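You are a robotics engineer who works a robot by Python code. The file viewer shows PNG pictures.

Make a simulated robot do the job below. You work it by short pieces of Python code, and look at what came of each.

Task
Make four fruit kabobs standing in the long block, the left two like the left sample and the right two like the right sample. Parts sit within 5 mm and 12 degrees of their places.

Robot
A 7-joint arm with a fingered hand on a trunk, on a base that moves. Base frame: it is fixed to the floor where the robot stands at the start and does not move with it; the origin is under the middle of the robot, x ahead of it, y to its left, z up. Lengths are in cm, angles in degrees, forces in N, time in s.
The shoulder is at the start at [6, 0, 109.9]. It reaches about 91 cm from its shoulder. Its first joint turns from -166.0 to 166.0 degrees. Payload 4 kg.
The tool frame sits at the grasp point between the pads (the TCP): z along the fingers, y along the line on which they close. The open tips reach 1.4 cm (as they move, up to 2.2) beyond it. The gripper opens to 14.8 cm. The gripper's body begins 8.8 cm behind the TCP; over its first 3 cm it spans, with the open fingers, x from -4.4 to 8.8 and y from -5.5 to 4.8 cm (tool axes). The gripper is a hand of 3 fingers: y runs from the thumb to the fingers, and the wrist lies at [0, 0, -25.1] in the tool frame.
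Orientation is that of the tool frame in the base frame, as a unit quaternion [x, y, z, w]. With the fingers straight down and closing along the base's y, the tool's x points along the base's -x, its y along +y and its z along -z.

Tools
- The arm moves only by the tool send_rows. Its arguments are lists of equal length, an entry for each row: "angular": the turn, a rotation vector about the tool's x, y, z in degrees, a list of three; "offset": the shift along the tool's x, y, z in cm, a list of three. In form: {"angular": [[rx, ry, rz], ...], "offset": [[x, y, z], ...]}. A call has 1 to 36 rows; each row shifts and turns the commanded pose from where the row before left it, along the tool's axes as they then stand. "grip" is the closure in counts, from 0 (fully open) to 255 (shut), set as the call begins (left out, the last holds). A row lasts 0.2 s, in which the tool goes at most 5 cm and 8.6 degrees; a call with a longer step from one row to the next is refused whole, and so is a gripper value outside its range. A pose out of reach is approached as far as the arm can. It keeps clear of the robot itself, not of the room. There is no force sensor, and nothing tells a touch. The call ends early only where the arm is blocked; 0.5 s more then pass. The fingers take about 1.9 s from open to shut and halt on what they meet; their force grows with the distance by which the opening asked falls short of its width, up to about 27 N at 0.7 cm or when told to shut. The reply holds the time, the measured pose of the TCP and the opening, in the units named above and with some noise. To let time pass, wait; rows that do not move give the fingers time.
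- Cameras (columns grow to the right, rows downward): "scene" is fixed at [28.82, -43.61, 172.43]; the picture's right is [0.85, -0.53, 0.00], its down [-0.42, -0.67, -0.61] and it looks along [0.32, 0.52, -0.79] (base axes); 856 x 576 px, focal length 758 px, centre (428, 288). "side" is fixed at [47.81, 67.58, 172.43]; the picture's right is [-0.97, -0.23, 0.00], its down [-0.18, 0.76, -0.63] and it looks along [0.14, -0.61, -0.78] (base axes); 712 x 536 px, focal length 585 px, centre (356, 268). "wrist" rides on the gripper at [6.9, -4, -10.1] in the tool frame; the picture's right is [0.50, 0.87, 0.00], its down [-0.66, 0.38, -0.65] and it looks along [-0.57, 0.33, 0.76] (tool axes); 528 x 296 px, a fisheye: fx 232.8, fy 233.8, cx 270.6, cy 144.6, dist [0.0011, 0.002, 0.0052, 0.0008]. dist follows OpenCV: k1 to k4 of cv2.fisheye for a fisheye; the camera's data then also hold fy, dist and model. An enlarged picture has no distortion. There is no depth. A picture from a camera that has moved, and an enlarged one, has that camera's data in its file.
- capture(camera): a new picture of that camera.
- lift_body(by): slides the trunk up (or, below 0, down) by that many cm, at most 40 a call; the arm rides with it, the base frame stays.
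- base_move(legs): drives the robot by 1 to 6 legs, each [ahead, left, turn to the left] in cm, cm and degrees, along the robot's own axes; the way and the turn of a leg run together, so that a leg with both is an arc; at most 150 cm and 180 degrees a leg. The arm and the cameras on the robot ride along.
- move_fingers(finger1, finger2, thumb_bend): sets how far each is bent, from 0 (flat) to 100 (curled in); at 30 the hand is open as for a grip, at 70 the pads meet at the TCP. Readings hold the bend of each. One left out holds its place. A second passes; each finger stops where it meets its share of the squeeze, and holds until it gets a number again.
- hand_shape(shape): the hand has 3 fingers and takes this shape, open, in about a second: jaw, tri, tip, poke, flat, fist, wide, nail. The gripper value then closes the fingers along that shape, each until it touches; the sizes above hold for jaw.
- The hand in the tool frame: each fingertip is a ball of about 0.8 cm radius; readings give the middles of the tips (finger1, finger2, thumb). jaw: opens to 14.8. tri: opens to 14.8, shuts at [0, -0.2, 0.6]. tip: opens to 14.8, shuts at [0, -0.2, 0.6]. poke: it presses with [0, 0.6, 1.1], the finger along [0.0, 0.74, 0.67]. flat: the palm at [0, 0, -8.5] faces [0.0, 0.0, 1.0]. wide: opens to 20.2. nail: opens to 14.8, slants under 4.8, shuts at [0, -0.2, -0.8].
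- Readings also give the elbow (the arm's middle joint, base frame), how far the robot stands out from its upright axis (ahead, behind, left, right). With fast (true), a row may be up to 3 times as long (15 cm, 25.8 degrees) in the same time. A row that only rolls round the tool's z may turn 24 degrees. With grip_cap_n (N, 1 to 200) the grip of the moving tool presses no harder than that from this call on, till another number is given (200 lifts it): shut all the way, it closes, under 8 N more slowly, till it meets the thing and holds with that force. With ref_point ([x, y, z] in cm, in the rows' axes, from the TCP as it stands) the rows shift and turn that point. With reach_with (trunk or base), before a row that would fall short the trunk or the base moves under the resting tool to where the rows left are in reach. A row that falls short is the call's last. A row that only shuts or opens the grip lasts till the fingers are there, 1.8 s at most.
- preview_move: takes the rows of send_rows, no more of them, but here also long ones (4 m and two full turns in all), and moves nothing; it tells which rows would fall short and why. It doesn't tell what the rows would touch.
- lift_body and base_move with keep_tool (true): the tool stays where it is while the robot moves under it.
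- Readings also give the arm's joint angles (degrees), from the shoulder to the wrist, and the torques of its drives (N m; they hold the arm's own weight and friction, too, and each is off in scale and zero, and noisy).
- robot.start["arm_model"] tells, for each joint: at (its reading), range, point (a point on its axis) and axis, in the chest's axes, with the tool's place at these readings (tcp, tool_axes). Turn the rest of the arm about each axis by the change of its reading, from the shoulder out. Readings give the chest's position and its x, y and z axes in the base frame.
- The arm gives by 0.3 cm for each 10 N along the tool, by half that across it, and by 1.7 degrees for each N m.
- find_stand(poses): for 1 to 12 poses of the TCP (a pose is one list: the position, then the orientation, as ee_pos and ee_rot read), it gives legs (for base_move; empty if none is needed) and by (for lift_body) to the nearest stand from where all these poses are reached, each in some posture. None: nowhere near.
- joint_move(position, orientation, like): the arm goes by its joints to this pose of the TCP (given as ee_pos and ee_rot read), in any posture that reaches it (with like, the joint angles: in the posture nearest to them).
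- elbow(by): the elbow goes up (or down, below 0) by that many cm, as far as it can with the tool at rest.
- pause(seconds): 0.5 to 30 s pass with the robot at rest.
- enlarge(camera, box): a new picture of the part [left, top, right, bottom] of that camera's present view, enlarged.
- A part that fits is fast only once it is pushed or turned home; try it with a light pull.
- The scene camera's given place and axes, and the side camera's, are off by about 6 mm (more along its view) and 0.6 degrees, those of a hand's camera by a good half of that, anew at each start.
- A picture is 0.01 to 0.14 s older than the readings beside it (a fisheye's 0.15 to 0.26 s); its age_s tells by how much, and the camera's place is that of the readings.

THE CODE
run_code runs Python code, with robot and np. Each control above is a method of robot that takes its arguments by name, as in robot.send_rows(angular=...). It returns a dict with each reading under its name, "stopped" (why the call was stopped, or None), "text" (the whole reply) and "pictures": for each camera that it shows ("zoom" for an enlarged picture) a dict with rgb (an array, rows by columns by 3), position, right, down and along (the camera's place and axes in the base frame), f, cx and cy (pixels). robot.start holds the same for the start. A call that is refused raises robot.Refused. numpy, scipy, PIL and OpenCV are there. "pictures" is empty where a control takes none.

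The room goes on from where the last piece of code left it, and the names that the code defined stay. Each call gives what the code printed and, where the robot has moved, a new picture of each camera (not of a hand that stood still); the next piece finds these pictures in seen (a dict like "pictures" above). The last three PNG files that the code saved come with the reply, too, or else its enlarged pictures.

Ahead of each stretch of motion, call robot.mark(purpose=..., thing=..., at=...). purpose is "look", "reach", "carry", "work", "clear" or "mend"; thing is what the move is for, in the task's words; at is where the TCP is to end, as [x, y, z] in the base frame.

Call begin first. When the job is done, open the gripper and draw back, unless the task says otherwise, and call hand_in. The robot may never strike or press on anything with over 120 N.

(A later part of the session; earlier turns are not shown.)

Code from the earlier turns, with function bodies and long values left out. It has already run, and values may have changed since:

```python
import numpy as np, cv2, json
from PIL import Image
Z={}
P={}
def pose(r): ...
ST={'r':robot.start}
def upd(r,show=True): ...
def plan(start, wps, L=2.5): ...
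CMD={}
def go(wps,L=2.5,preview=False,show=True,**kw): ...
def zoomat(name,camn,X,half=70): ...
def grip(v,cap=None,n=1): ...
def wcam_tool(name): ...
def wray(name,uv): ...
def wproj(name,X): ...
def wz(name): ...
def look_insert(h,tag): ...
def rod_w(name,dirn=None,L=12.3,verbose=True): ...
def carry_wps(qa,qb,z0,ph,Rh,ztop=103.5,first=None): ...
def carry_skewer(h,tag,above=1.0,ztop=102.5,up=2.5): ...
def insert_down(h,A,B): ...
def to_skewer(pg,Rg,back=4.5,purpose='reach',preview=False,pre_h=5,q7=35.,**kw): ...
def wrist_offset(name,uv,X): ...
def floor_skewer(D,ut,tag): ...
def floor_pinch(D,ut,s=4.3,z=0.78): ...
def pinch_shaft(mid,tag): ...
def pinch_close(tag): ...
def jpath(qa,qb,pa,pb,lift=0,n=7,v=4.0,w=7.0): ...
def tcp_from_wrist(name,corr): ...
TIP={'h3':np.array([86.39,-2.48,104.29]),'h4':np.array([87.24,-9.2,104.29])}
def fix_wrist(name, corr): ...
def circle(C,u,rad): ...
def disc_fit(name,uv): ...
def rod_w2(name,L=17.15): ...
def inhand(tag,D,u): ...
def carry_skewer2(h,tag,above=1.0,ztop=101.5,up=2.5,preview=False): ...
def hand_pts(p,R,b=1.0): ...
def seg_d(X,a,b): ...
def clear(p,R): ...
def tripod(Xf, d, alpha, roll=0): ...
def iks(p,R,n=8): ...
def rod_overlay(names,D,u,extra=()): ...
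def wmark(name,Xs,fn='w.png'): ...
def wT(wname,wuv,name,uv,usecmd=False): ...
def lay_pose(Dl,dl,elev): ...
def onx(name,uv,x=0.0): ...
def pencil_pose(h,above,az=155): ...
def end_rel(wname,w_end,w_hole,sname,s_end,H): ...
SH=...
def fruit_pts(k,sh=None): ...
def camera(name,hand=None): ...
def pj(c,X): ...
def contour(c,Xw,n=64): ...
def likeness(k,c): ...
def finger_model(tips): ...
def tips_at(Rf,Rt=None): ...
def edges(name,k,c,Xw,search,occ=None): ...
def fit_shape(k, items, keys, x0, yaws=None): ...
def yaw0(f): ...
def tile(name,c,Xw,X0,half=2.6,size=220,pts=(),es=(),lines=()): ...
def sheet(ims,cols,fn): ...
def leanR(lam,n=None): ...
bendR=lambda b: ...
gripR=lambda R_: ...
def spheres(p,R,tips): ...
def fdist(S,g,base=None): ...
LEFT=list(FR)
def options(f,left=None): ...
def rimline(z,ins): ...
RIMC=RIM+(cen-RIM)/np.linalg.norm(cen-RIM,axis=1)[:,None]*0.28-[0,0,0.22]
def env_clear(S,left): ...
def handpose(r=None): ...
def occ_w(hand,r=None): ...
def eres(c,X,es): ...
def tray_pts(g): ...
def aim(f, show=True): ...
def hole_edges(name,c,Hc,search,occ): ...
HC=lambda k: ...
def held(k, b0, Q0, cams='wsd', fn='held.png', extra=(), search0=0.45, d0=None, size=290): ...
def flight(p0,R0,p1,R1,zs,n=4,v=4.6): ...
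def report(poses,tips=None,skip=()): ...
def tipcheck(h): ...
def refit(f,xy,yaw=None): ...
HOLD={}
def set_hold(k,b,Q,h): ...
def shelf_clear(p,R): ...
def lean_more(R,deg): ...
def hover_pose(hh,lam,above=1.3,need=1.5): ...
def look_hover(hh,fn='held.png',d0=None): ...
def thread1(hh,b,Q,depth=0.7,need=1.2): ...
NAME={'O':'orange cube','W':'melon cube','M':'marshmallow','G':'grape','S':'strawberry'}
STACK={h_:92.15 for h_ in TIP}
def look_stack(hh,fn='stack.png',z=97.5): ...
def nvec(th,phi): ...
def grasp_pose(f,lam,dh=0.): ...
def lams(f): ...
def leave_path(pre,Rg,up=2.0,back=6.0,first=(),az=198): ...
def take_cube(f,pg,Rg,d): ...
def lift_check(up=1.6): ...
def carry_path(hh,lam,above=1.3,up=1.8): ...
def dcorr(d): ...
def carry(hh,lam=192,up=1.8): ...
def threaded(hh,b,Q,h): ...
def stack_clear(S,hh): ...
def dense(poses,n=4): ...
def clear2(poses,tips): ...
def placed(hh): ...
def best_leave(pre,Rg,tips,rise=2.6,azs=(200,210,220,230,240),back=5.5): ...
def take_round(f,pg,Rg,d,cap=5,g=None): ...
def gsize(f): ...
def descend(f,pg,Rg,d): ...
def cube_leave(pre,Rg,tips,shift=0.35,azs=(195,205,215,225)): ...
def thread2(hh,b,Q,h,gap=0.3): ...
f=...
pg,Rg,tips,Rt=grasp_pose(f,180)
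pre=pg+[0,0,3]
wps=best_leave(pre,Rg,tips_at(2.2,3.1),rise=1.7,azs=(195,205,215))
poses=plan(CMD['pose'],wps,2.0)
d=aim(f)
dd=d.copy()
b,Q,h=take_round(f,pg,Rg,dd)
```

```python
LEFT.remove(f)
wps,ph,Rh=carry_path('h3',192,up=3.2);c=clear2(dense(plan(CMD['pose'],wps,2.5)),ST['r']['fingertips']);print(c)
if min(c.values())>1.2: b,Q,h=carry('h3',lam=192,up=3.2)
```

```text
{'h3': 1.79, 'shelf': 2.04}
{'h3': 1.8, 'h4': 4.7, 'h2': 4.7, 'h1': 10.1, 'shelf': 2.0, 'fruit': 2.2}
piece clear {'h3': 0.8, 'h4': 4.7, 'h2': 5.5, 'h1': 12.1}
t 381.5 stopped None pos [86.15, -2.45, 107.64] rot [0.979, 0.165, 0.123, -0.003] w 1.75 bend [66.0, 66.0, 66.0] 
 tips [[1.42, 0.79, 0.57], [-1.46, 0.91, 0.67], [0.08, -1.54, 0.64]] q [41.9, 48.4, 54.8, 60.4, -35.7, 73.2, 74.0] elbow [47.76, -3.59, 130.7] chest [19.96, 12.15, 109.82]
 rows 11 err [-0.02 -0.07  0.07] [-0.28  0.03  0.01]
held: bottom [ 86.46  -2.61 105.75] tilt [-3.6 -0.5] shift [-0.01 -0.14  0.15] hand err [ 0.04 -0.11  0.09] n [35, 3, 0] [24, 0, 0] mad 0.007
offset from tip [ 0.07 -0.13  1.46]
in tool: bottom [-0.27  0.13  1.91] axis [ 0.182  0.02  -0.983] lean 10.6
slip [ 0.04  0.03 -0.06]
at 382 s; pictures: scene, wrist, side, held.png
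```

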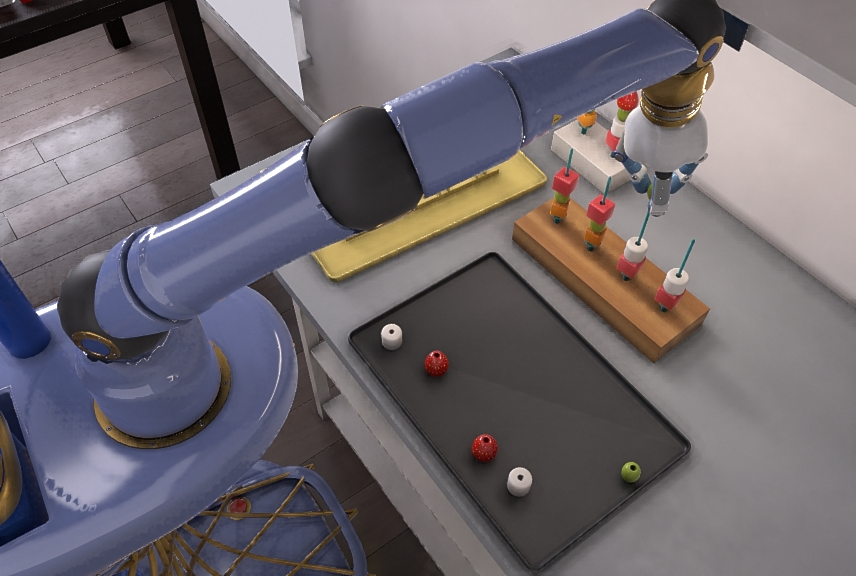

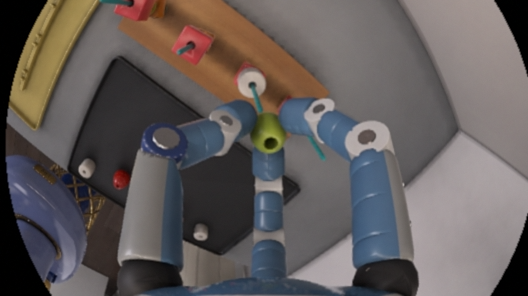

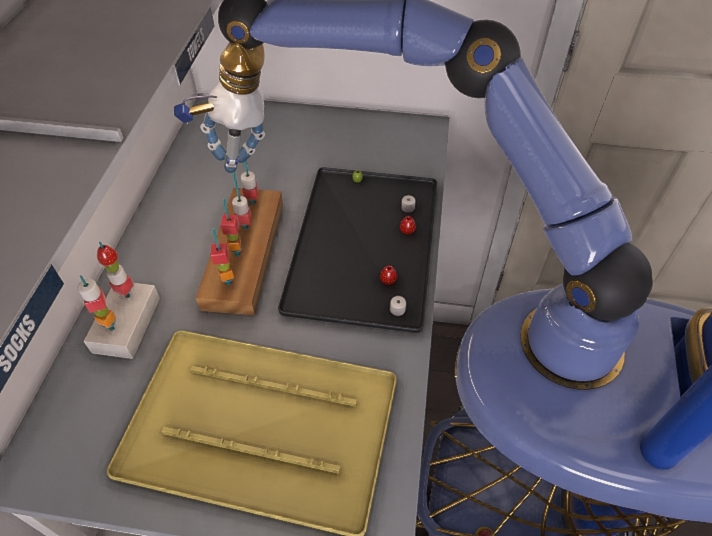

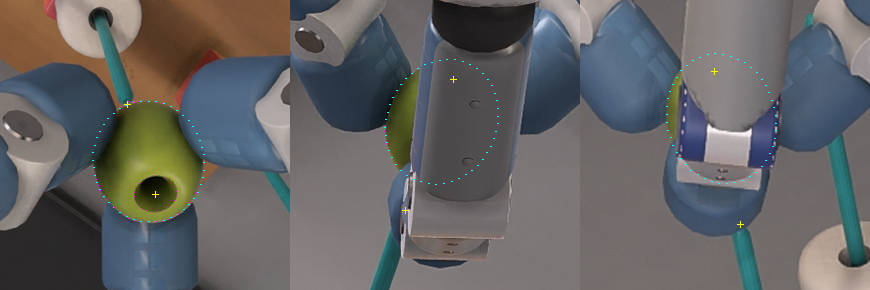

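```python
b,Q,h=thread1('h3',b,Q);ok=threaded('h3',b,Q,h)
```

```text
extra lean 1.75 move [-0.05  0.13 -1.01]
t 382.8 stopped None pos [86.25, -2.42, 105.41] rot [0.98, 0.165, 0.109, -0.003] w 1.75 bend [66.0, 66.0, 66.0] 
 tips [[1.36, 0.8, 0.59], [-1.34, 0.79, 0.56], [0.08, -1.54, 0.64]] q [40.7, 50.0, 53.2, 60.7, -36.2, 72.7, 74.3] elbow [48.07, -3.29, 129.92] chest [19.96, 12.14, 109.82]
 rows 5 err [ 0.06 -0.18 -0.01] [-0.26 -0.22  0.  ]
[-0.45 -0.38  0.03 -0.19  0.13 -0.03  0.  ]
held: bottom [ 86.43  -2.46 103.63] tilt [-0.8 -0.2] shift [ 0.07 -0.09  0.13] hand err [ 0.05 -0.11  0.11] n [34, 4, 0] [24, 0, 0] mad 0.007
offset from tip [ 0.04  0.02 -0.66] slip in tool [ 0.01 -0.01 -0.02]
threaded True 1.1
at 383 s; pictures: scene, wrist, side, held.png
```

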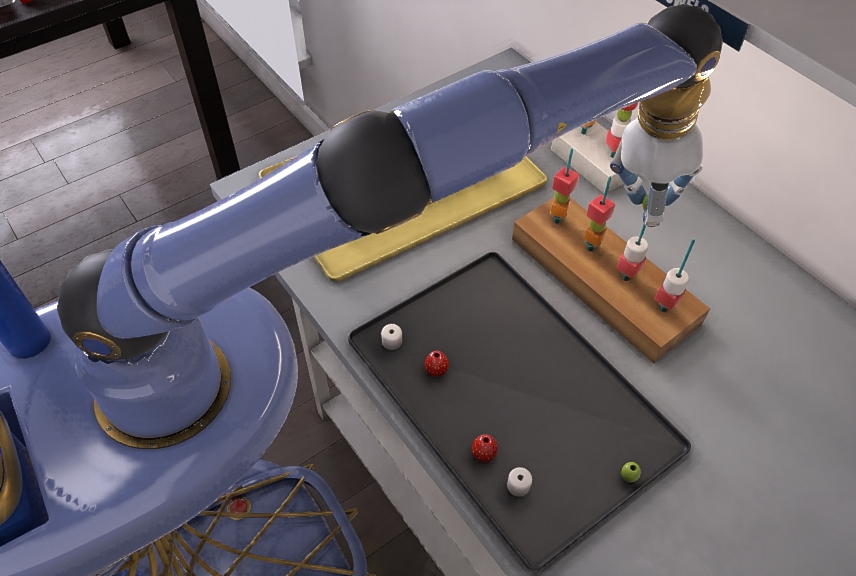

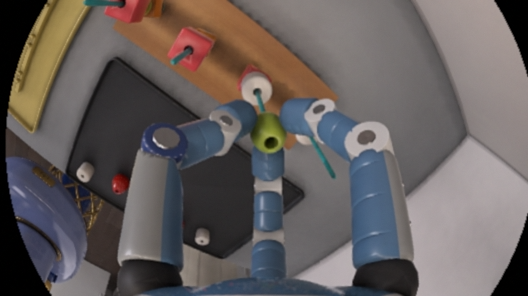

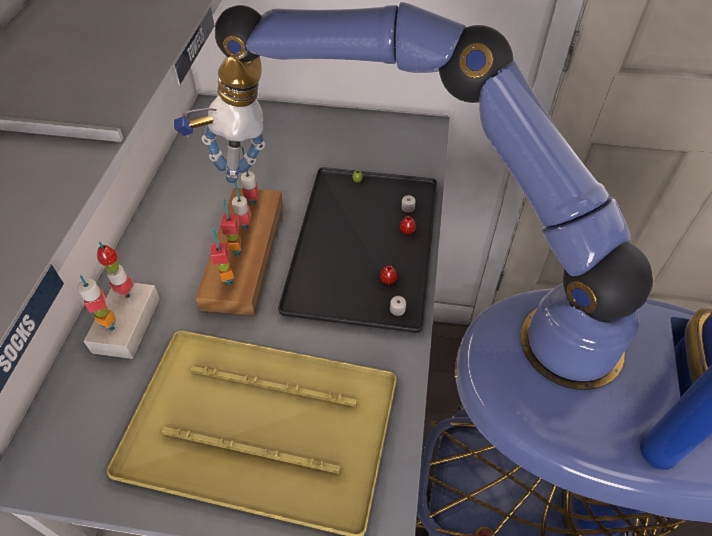

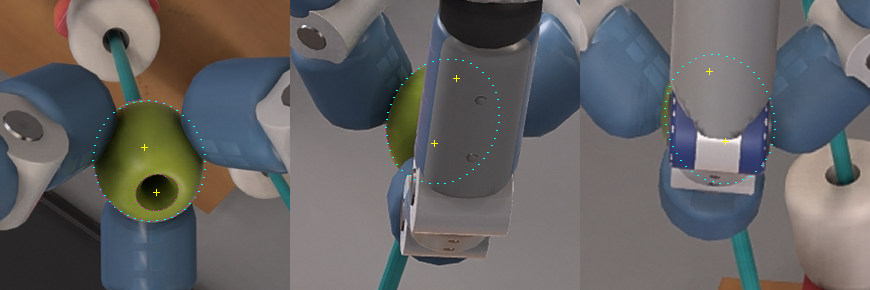

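```python
r=thread2('h3',b,Q,h)
robot.mark(purpose='clear',thing='grape',at=CMD['pose'][0].tolist())
r=grip(gripR(2.3),5);placed('h3')
f='G4'
for lam in (120,130,140,145,150,155):
    pg,Rg,tips,Rt=grasp_pose(f,lam);S=spheres(pg,Rg,tips);dr=np.min([seg_d(S[:,:3],RIMC[i],RIMC[(i+1)%4])-S[:,3]-0.25 for i in range(4)],0)
    print(lam,[(round(dr[i],2),S[i,:3].round(1)) for i in (0,17,34)])
zoomat('s_G4','scene',P['G4']-[0,0,1.5],100);zoomat('d_G4','side',P['G4']-[0,0,1.5],80)
rp=[RIMC[2]+(RIMC[3]-RIMC[2])*t for t in np.linspace(0.15,0.55,11)]
sheet([tile(n,camera(n),None,P['G4']-[0,0,1.5],half=5,size=420,pts=rp+[P['G4']]) for n in('s_G4','d_G4')],2,'g4.png')
look_stack('h3',z=98)
```

```text
release with bottom at 97.57 slide 0.3
t 384.5 stopped None pos [86.26, -2.42, 99.42] rot [0.98, 0.165, 0.11, -0.004] w 1.68 bend [65.0, 66.0, 66.0] 
 tips [[1.49, 0.86, 0.59], [-1.34, 0.79, 0.56], [0.08, -1.54, 0.64]] q [42.3, 52.9, 52.2, 67.7, -38.9, 64.6, 76.7] elbow [48.49, -4.39, 128.38] chest [19.84, 12.11, 109.82]
 rows 7 err [ 0.09 -0.17  0.06] [-0.13 -0.32  0.01]
[ 0.2  -0.09  0.28  0.03 -0.08  0.06  0.03]
t 385.7 stopped None pos [86.25, -2.44, 99.44] rot [0.98, 0.165, 0.11, -0.004] w 2.8 bend [62.0, 62.0, 63.0] 
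 tips [[1.94, 1.0, 0.67], [-1.97, 1.07, 0.6], [-0.02, -2.3, 0.64]] q [42.3, 52.8, 52.2, 67.7, -38.9, 64.6, 76.7] elbow [48.49, -4.39, 128.38] chest [19.84, 12.11, 109.82]
h3 ['W', 'M', 'G'] 99.83000000000001
120 [(np.float64(0.39), array([ 69.7, -26.3,  88.3])), (np.float64(1.68), array([ 67.2, -23.4,  87.3])), (np.float64(2.1), array([ 71. , -22.7,  87.6]))]
130 [(np.float64(0.38), array([ 70. , -26.2,  88.3])), (np.float64(1.32), array([ 67.1, -23.8,  87.3])), (np.float64(2.4), array([ 70.8, -22.4,  87.6]))]
140 [(np.float64(0.36), array([ 70.4, -26.1,  88.3])), (np.float64(0.94), array([ 67.1, -24.2,  87.3])), (np.float64(2.65), array([ 70.4, -22.2,  87.6]))]
145 [(np.float64(0.35), array([ 70.5, -26. ,  88.3])), (np.float64(0.75), array([ 67.1, -24.4,  87.3])), (np.float64(2.76), array([ 70.3, -22.1,  87.6]))]
150 [(np.float64(0.35), array([ 70.7, -25.8,  88.3])), (np.float64(0.57), array([ 67.1, -24.6,  87.3])), (np.float64(2.85), array([ 70.1, -22. ,  87.6]))]
155 [(np.float64(0.35), array([ 70.8, -25.7,  88.3])), (np.float64(0.38), array([ 67.1, -24.7,  87.3])), (np.float64(2.92), array([ 69.9, -21.9,  87.6]))]
at 386 s; pictures: scene, wrist, side, g4.png, stack.png
```

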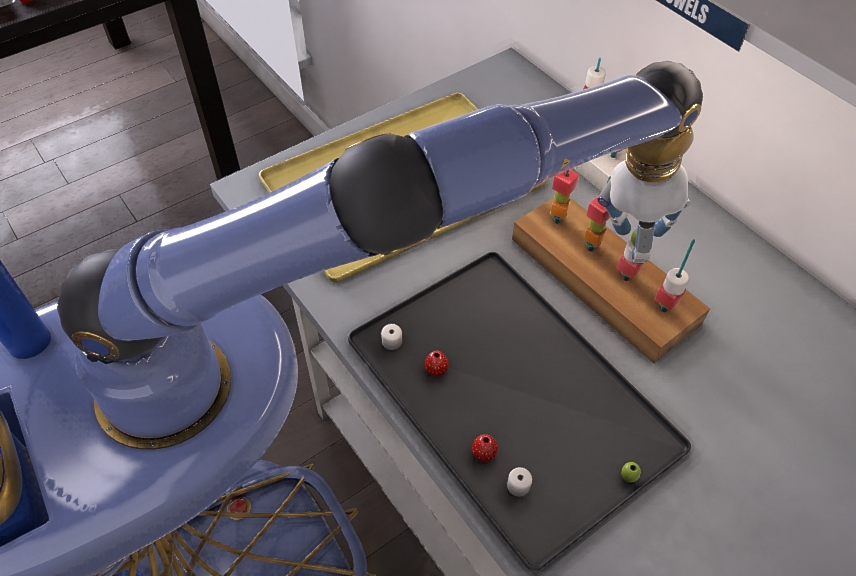

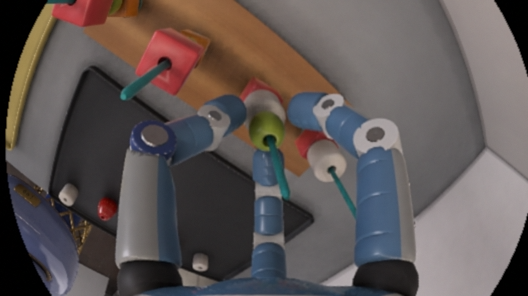

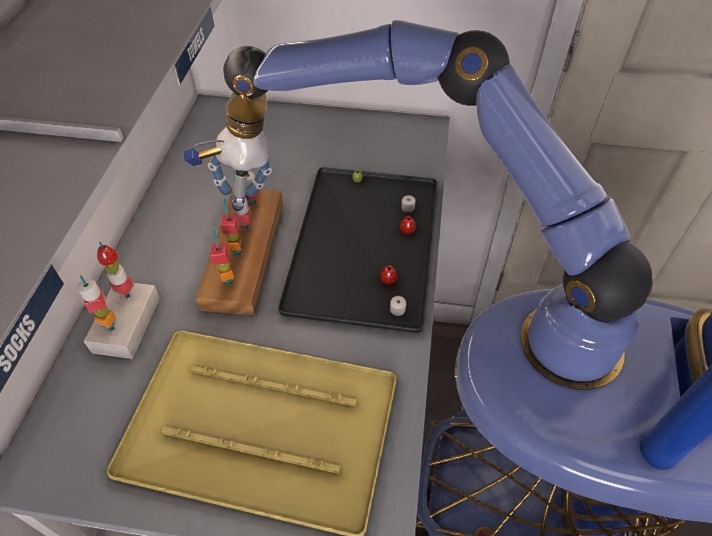

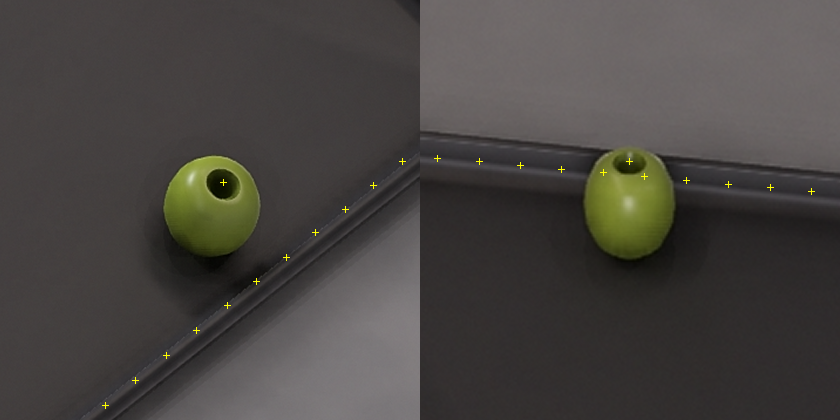

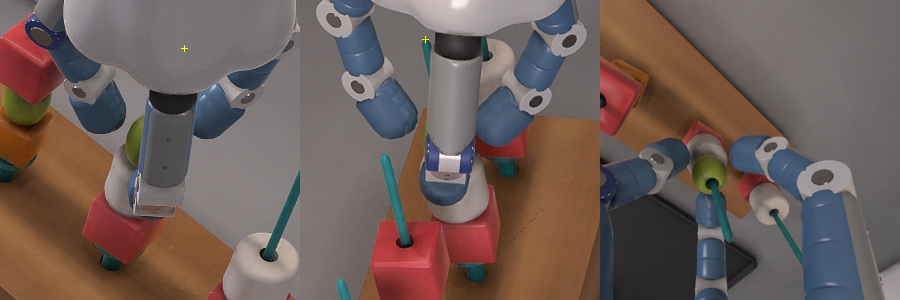

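```python
pg,Rg,tips,Rt=grasp_pose(f,143);pre=pg+[0,0,3]
wps=best_leave(pre,Rg,tips);poses=plan(CMD['pose'],wps,2.0);c=clear2(dense([CMD['pose']]+poses),tips);report(poses,tips);go(wps,L=2.0,preview=True)
if min(v for k,v in c.items() if k[0]=='h')>0.35:
    robot.mark(purpose='reach',thing='grape',at=pg.tolist())
    r=go(wps,L=2.0)
    d=aim(f)
    look_stack('h3')
```

```text
leave az 230 {'h3': 0.65, 'fh3': 0.13, 'h4': 0.83, 'h2': 1.27, 'fh2': 1.12, 'shelf': 2.33}
{'h3': 0.7, 'h4': 1.0, 'h2': 1.3, 'h1': 7.3, 'shelf': 2.3, 'fruit': 1.3}
13 rows: every row is in reach
fingertips at the last pose, as now bent (base frame): [[70.7, -26.1, 91.3], [67.2, -24.4, 90.3], [70.5, -22.2, 90.6]]
t 389.0 stopped None pos [69.39, -24.14, 91.28] rot [0.965, -0.23, 0.117, 0.048] w 2.84 bend [62.0, 62.0, 62.0] 
 tips [[1.94, 1.0, 0.67], [-1.97, 1.07, 0.6], [-0.02, -2.3, 0.64]] q [65.6, 43.7, 36.7, 93.1, -37.9, 40.2, 104.0] elbow [38.3, -9.98, 132.26] chest [19.8, 12.03, 109.82]
 rows 13 err [ 0.22 -0.1  -0.02] [ 0.2  -0.19  0.22]
hand error [ 0.27 -0.05 -0.08] reading [ 0.22 -0.1  -0.02] [('G4', 53), ('M4', 31)] mad 0.009
at 389 s; pictures: scene, wrist, side, aim.png, stack.png
```

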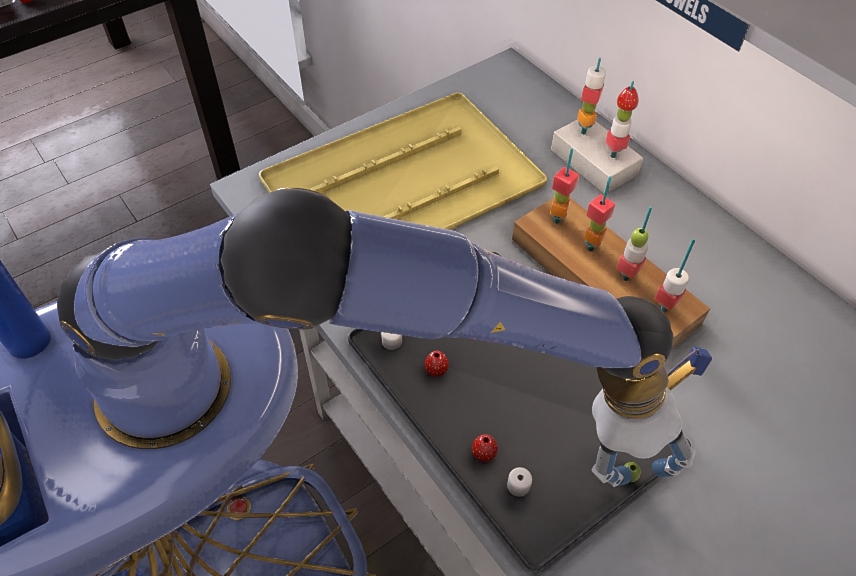

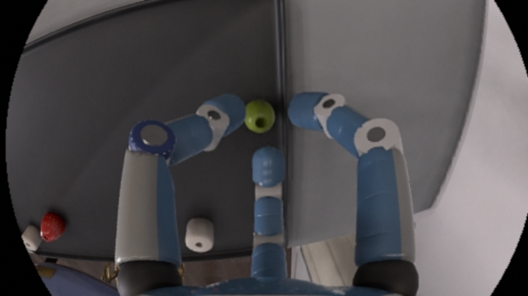

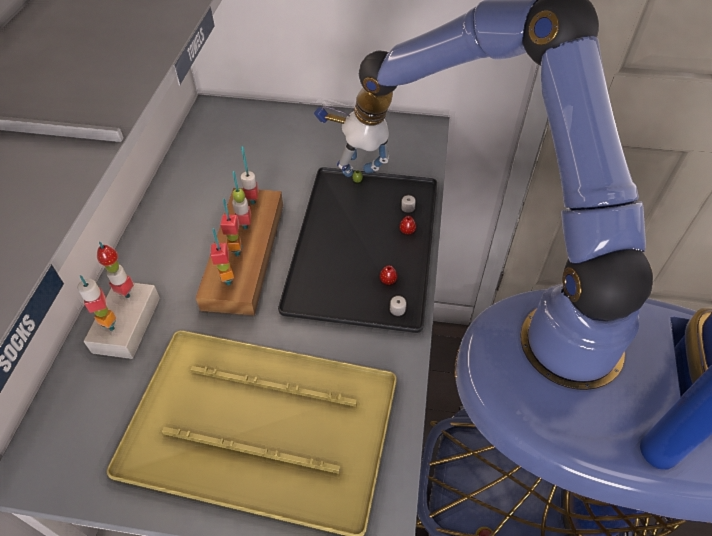

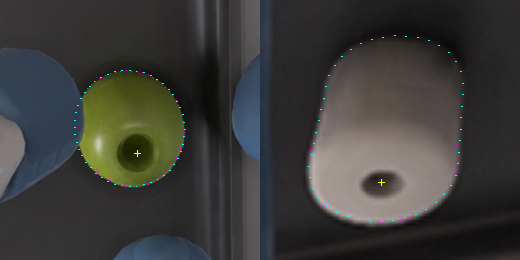

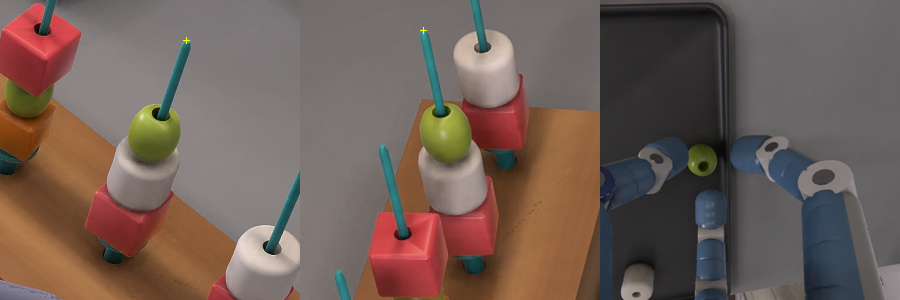

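```python
dd=d.copy();dd[:2]*=0.8;dd[2]=-0.07
b,Q,h=take_round(f,pg,Rg,dd)
```

```text
t 390.5 stopped None pos [69.08, -24.14, 88.4] rot [0.965, -0.23, 0.117, 0.048] w 2.84 bend [62.0, 62.0, 62.0] 
 tips [[1.94, 1.0, 0.67], [-1.97, 1.07, 0.6], [-0.02, -2.3, 0.64]] q [65.0, 46.1, 35.1, 94.3, -40.8, 36.9, 106.2] elbow [38.99, -10.67, 131.15] chest [19.8, 12.03, 109.84]
 rows 5 err [ 0.12 -0.14  0.03] [ 0.2  -0.19  0.22]
t 391.8 stopped None pos [69.07, -24.25, 88.57] rot [0.965, -0.23, 0.119, 0.052] w 1.17 bend [65.0, 65.0, 68.0] 
 tips [[1.51, 0.85, 0.69], [-1.49, 0.94, 0.72], [-0.03, -1.26, 0.61]] q [64.8, 45.7, 34.9, 94.8, -41.0, 36.3, 106.6] elbow [38.77, -10.77, 131.14] chest [19.79, 12.03, 109.84]
[-0.37, -13.83, 1.84, -3.53, 0.11, -0.01, 0.0]
held: bottom [ 69.28 -24.53  86.3 ] tilt [-1.3 -1.4] shift [-0.05 -0.43 -0.  ] hand err [ 0.15 -0.15  0.02] n [30, 10, 17] [24, 8, 24] mad 0.015
in tool: bottom [-0.21  0.17  2.12] axis [ 0.241  0.077 -0.967] lean 14.7
at 392 s; pictures: scene, wrist, side, held.png
```

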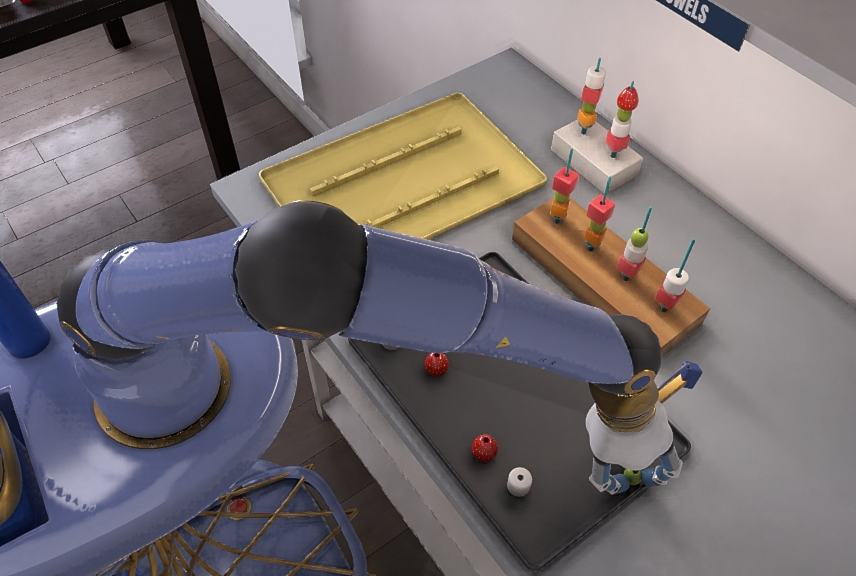

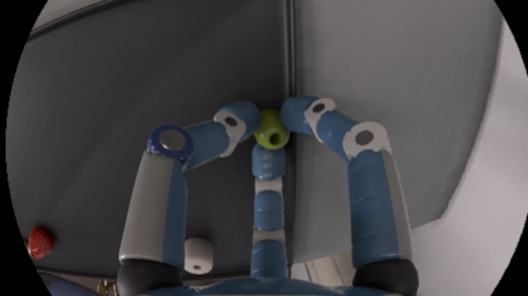

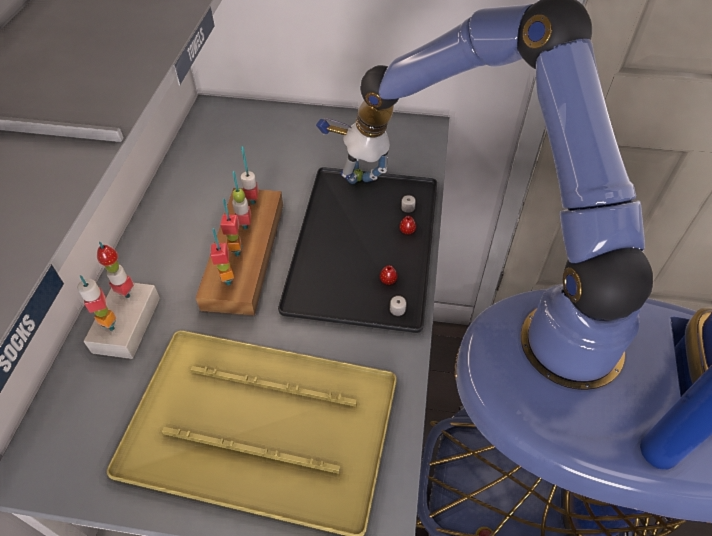

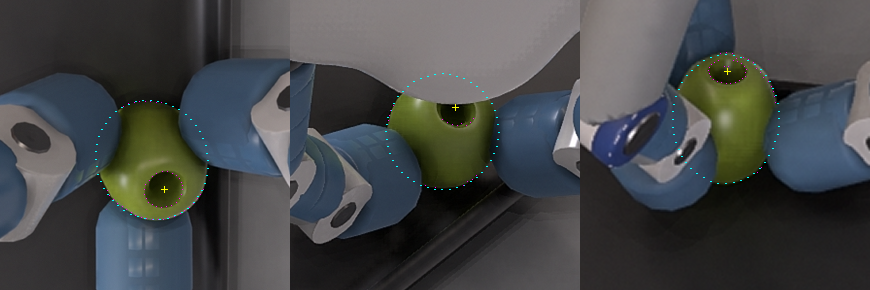

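```python
LEFT.remove(f)
ok=lift_check()
```

```text
t 392.7 stopped None pos [69.11, -24.2, 90.09] rot [0.965, -0.23, 0.118, 0.05] w 1.17 bend [65.0, 65.0, 68.0] 
 tips [[1.46, 0.78, 0.72], [-1.49, 0.94, 0.72], [-0.03, -1.26, 0.61]] q [65.5, 44.4, 36.0, 94.3, -39.4, 38.2, 105.3] elbow [38.49, -10.46, 131.8] chest [19.8, 12.03, 109.84]
 rows 3 err [ 0.15 -0.2   0.12] [-0.04 -0.24  0.2 ]
held: bottom [ 69.33 -24.43  87.68] tilt [-2.9 -2.2] shift [ 0.17 -0.07 -0.2 ] hand err [ 0.26 -0.05  0.  ] n [29, 17, 21] [24, 13, 24] mad 0.011
in tool: bottom [-0.31  0.19  2.3 ] axis [ 0.22  0.1  -0.97] lean 14.0
slip 0.21 1.8
at 393 s; pictures: scene, wrist, side, lift.png
```

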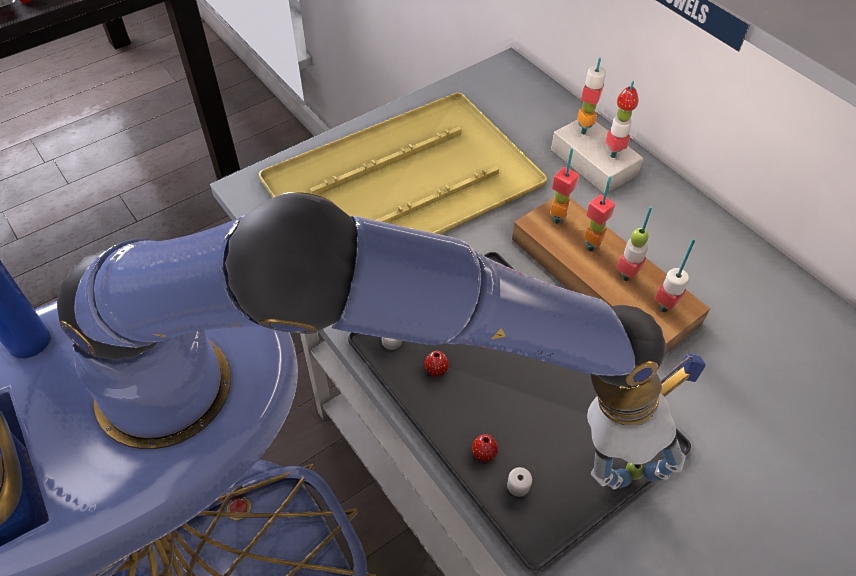

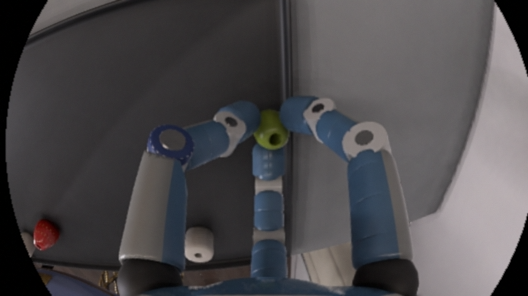

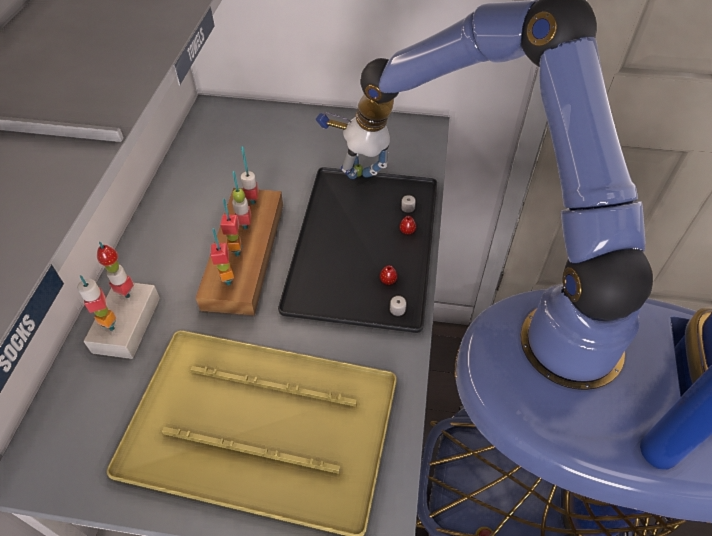

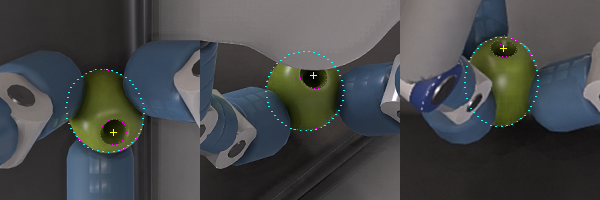

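```python
a0=Z['w_H']['rgb'].copy();b_old=HOLD['b'].copy()
r=upd(robot.pause(seconds=1.0))
pc,Rc=handpose();b,Q,h,ims=held('G',pc+Rc@HOLD['b'],Rc@HOLD['Q'],fn=None,d0=pose(r)[0]-pc);set_hold('G',b,Q,h)
a1=Z['w_H']['rgb'].copy()
df=np.clip(128+3*(a1.astype(int)-a0.astype(int)),0,255).astype(np.uint8)
Image.fromarray(np.concatenate([a0,a1,df],1)[120:440]).save('creep.png')
```

```text
t 393.7 stopped None pos [69.11, -24.2, 90.05] rot [0.965, -0.23, 0.118, 0.05] w 1.24 bend [65.0, 65.0, 68.0] 
 tips [[1.53, 0.95, 0.69], [-1.52, 0.85, 0.65], [-0.03, -1.26, 0.61]] q [65.5, 44.4, 36.0, 94.3, -39.4, 38.2, 105.2] elbow [38.86, -10.34, 131.87] chest [19.8, 12.03, 109.84]
held: bottom [ 69.26 -24.42  87.75] tilt [-1.7 -2.1] shift [ 0.23 -0.04  0.08] hand err [ 0.25 -0.04  0.04] n [32, 18, 27] [24, 15, 24] mad 0.016
in tool: bottom [-0.35  0.21  2.26] axis [ 0.239  0.089 -0.967] lean 14.8
at 394 s; pictures: scene, wrist, side, creep.png
```

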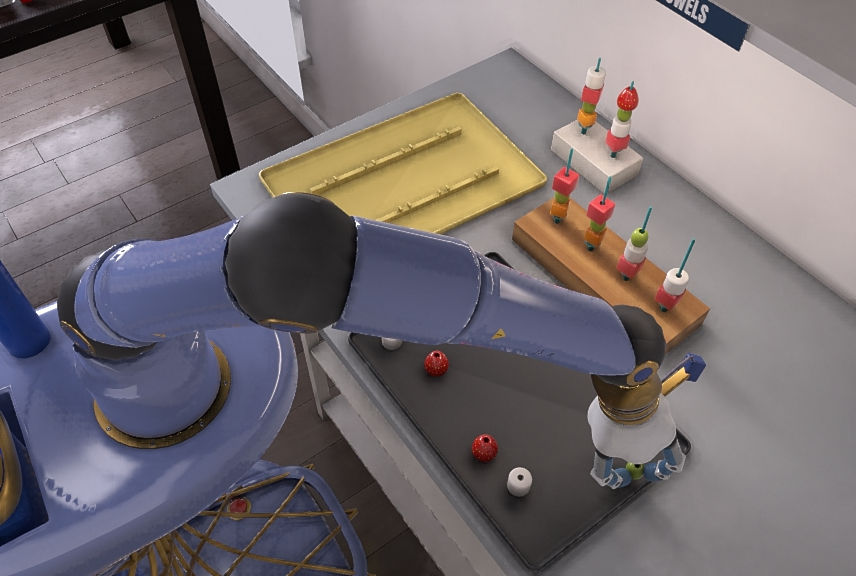

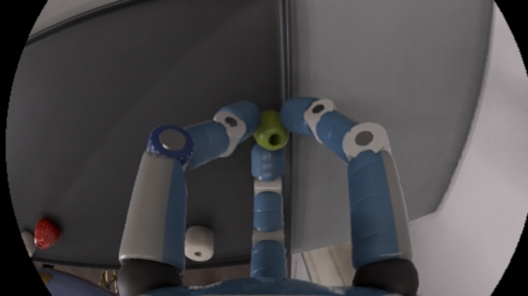

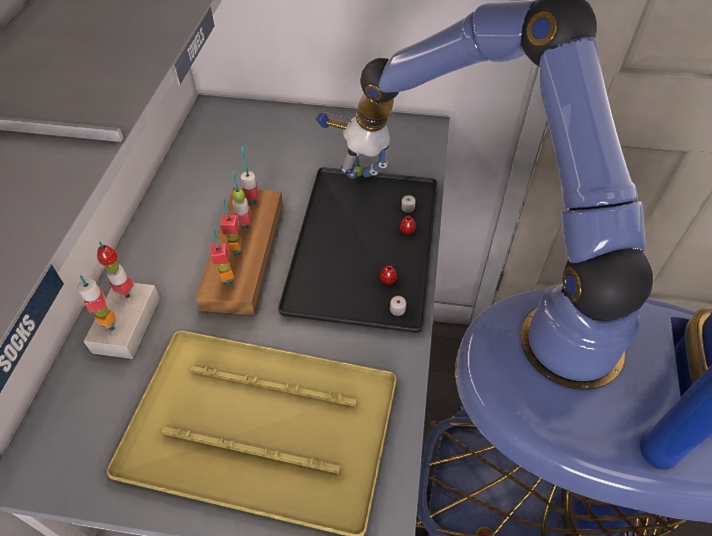

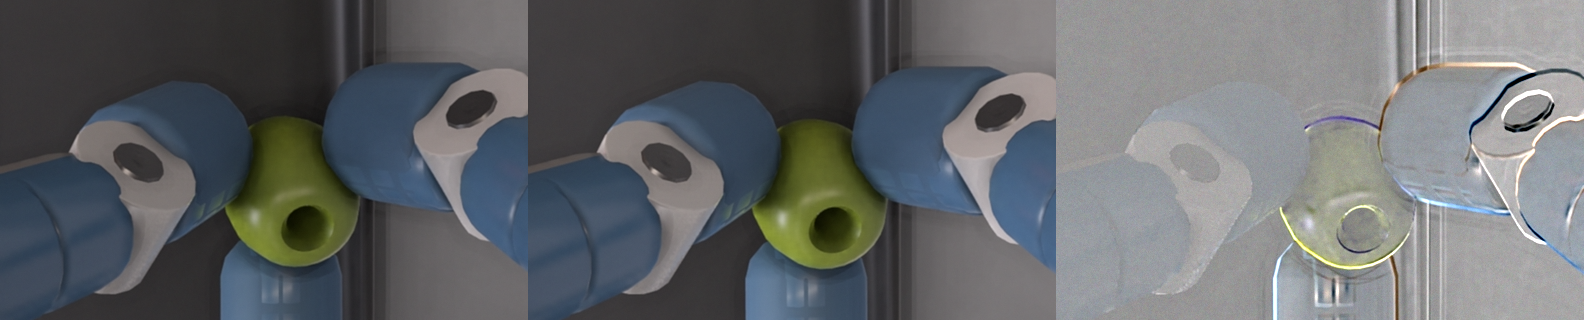

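```python
wps,ph,Rh=carry_path('h4',190,up=1.8);c=clear2(dense(plan(CMD['pose'],wps,2.5)),ST['r']['fingertips']);print(c);go(wps,L=2.5,preview=True)
if min(c.values())>1.2: b,Q,h=carry('h4',lam=190,up=1.8)
```

```text
{'h4': 2.0, 'shelf': 2.2}
13 rows: every row is in reach
fingertips at the last pose, as now bent (base frame): [[88.8, -9.0, 107.6], [86.3, -10.5, 107.0], [86.5, -7.9, 107.2]]
{'h3': 5.0, 'h4': 2.0, 'h2': 10.4, 'h1': 16.3, 'shelf': 2.2, 'fruit': 3.3}
piece clear {'h3': 5.4, 'h4': 0.8, 'h2': 12.0, 'h1': 18.7}
t 396.8 stopped None pos [86.99, -8.94, 107.98] rot [0.956, 0.262, 0.129, 0.012] w 1.2 bend [65.0, 65.0, 68.0] 
 tips [[1.39, 0.91, 0.76], [-1.48, 0.87, 0.52], [-0.03, -1.26, 0.61]] q [42.7, 53.9, 55.2, 48.4, -37.9, 78.2, 54.3] elbow [48.76, -4.63, 127.83] chest [19.79, 12.03, 109.82]
 rows 13 err [ 0.13 -0.    0.14] [ 0.   -0.14  0.1 ]
held: bottom [ 87.51  -9.21 105.63] tilt [-0.9 -1.4] shift [ 0.25 -0.04  0.03] hand err [0.2  0.   0.06] n [31, 12, 10] [24, 11, 17] mad 0.011
offset from tip [ 0.27 -0.01  1.34]
in tool: bottom [-0.32  0.26  2.3 ] axis [ 0.214  0.104 -0.971] lean 13.8
slip [0.04 0.04 0.04]
at 397 s; pictures: scene, wrist, side, held.png
```

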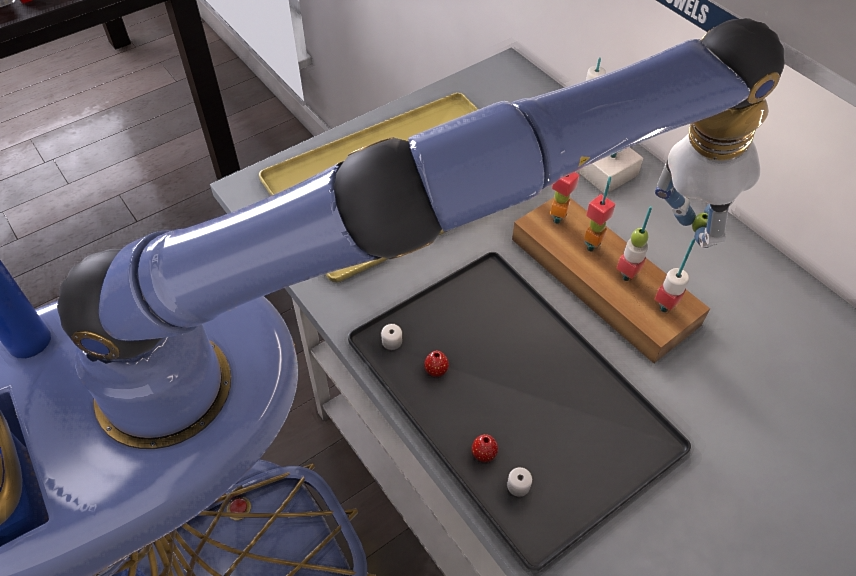

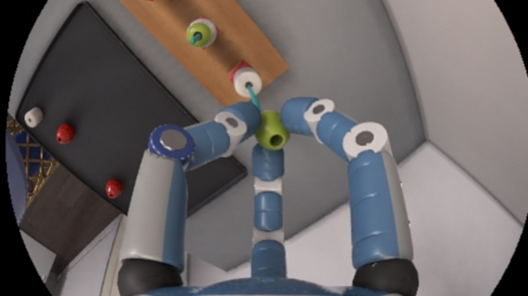

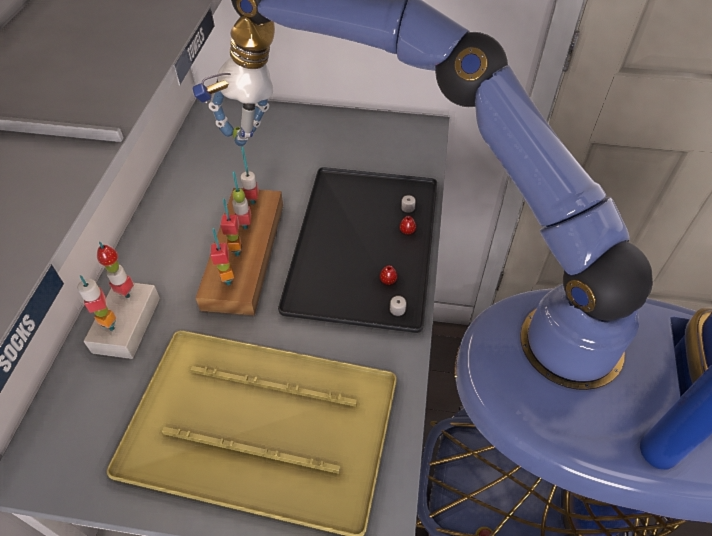

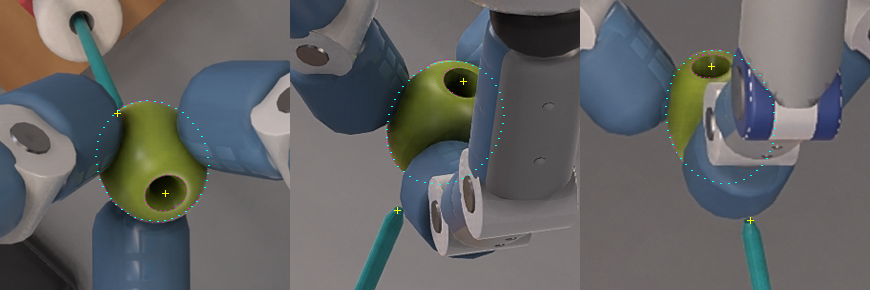

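```python
b,Q,h=thread1('h4',b,Q);ok=threaded('h4',b,Q,h)
```

```text
extra lean 0.0 move [-0.27  0.01 -0.89]
t 398.0 stopped None pos [86.74, -8.93, 105.88] rot [0.957, 0.264, 0.117, 0.023] w 1.22 bend [65.0, 65.0, 68.0] 
 tips [[1.52, 0.89, 0.73], [-1.48, 0.87, 0.52], [-0.03, -1.26, 0.61]] q [43.2, 53.7, 53.8, 52.7, -38.7, 75.2, 55.7] elbow [48.49, -5.29, 128.28] chest [19.81, 12.03, 109.82]
 rows 5 err [ 0.11 -0.06  0.08] [-0.17  0.    0.11]
[-0.06 -0.2   0.01 -0.23 -0.07  0.06 -0.04]
held: bottom [ 87.2   -9.27 103.56] tilt [0.1 0.1] shift [ 0.17 -0.06  0.03] hand err [ 0.17 -0.05  0.03] n [31, 14, 12] [24, 10, 17] mad 0.01
offset from tip [-0.04 -0.07 -0.73] slip in tool [-0.01  0.    0.  ]
threaded True 0.0
at 398 s; pictures: scene, wrist, side, held.png
```

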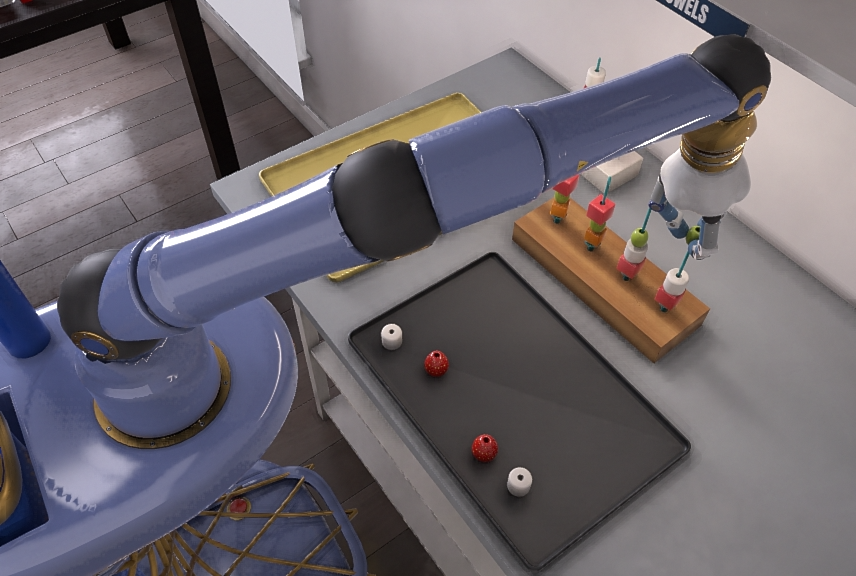

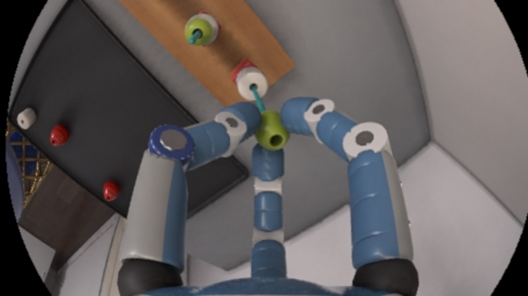

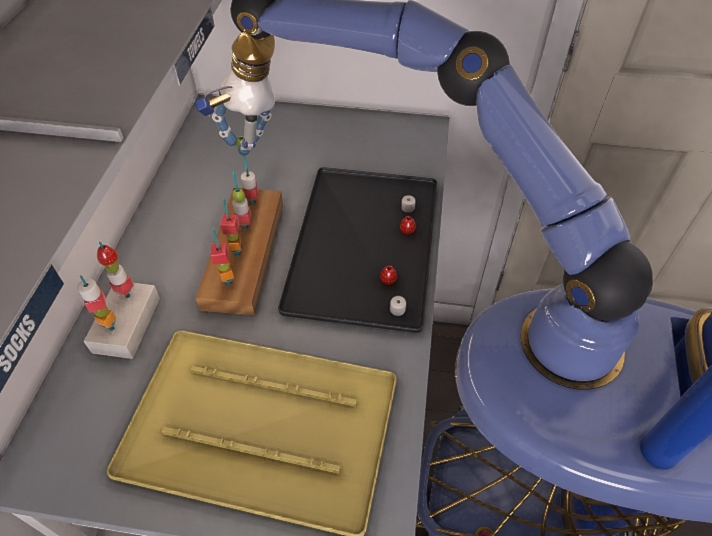

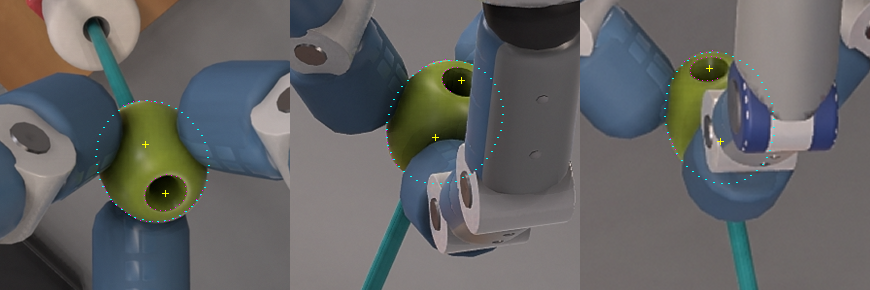

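```python
r=thread2('h4',b,Q,h)
robot.mark(purpose='clear',thing='grape',at=CMD['pose'][0].tolist())
r=grip(gripR(2.6),5);placed('h4')
look_stack('h4',z=98)
f='M4';print([o for o in options(f) if 180<=o[0]<=240])
pg,Rg,tips,Rt=grasp_pose(f,210);pre=pg+[0,0,3];wps=best_leave(pre,Rg,tips,azs=(225,235,245),rise=2.2)
```

```text
release with bottom at 97.57 slide 0.3
t 399.7 stopped None pos [86.84, -9.02, 99.95] rot [0.957, 0.265, 0.117, 0.023] w 1.23 bend [65.0, 65.0, 67.0] 
 tips [[1.52, 0.89, 0.73], [-1.48, 0.87, 0.52], [-0.03, -1.26, 0.61]] q [45.2, 56.5, 53.5, 59.8, -41.4, 67.6, 58.3] elbow [48.54, -6.66, 126.55] chest [19.81, 12.03, 109.78]
 rows 7 err [ 0.18 -0.2   0.14] [-0.19  0.01  0.22]
[-0.21  0.09  0.42  0.35 -0.06 -0.05  0.  ]
t 401.1 stopped None pos [86.84, -9.0, 99.97] rot [0.957, 0.265, 0.117, 0.023] w 3.71 bend [60.0, 60.0, 60.0] 
 tips [[2.31, 1.3, 0.58], [-2.3, 1.32, 0.54], [0.0, -2.62, 0.6]] q [45.2, 56.5, 53.5, 59.8, -41.4, 67.6, 58.3] elbow [48.54, -6.66, 126.55] chest [19.81, 12.03, 109.78]
h4 ['W', 'M', 'G'] 99.83000000000001
[(180, 0.28, 'S2'), (185, 0.43, 'S2'), (190, 0.59, 'S2'), (195, 0.78, 'S2'), (200, 0.97, 'S2'), (205, 1.18, 'S2'), (210, 1.39, 'S2'), (215, 1.62, 'S2'), (220, 1.82, 'S2'), (225, 1.79, 'rim'), (230, 1.68, 'rim'), (235, 1.58, 'rim'), (240, 1.49, 'rim')]
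leave az 245 {'h3': 2.28, 'fh3': 1.83, 'h4': 0.63, 'fh4': 0.23, 'shelf': 2.92}
at 401 s; pictures: scene, wrist, side, stack.png
```

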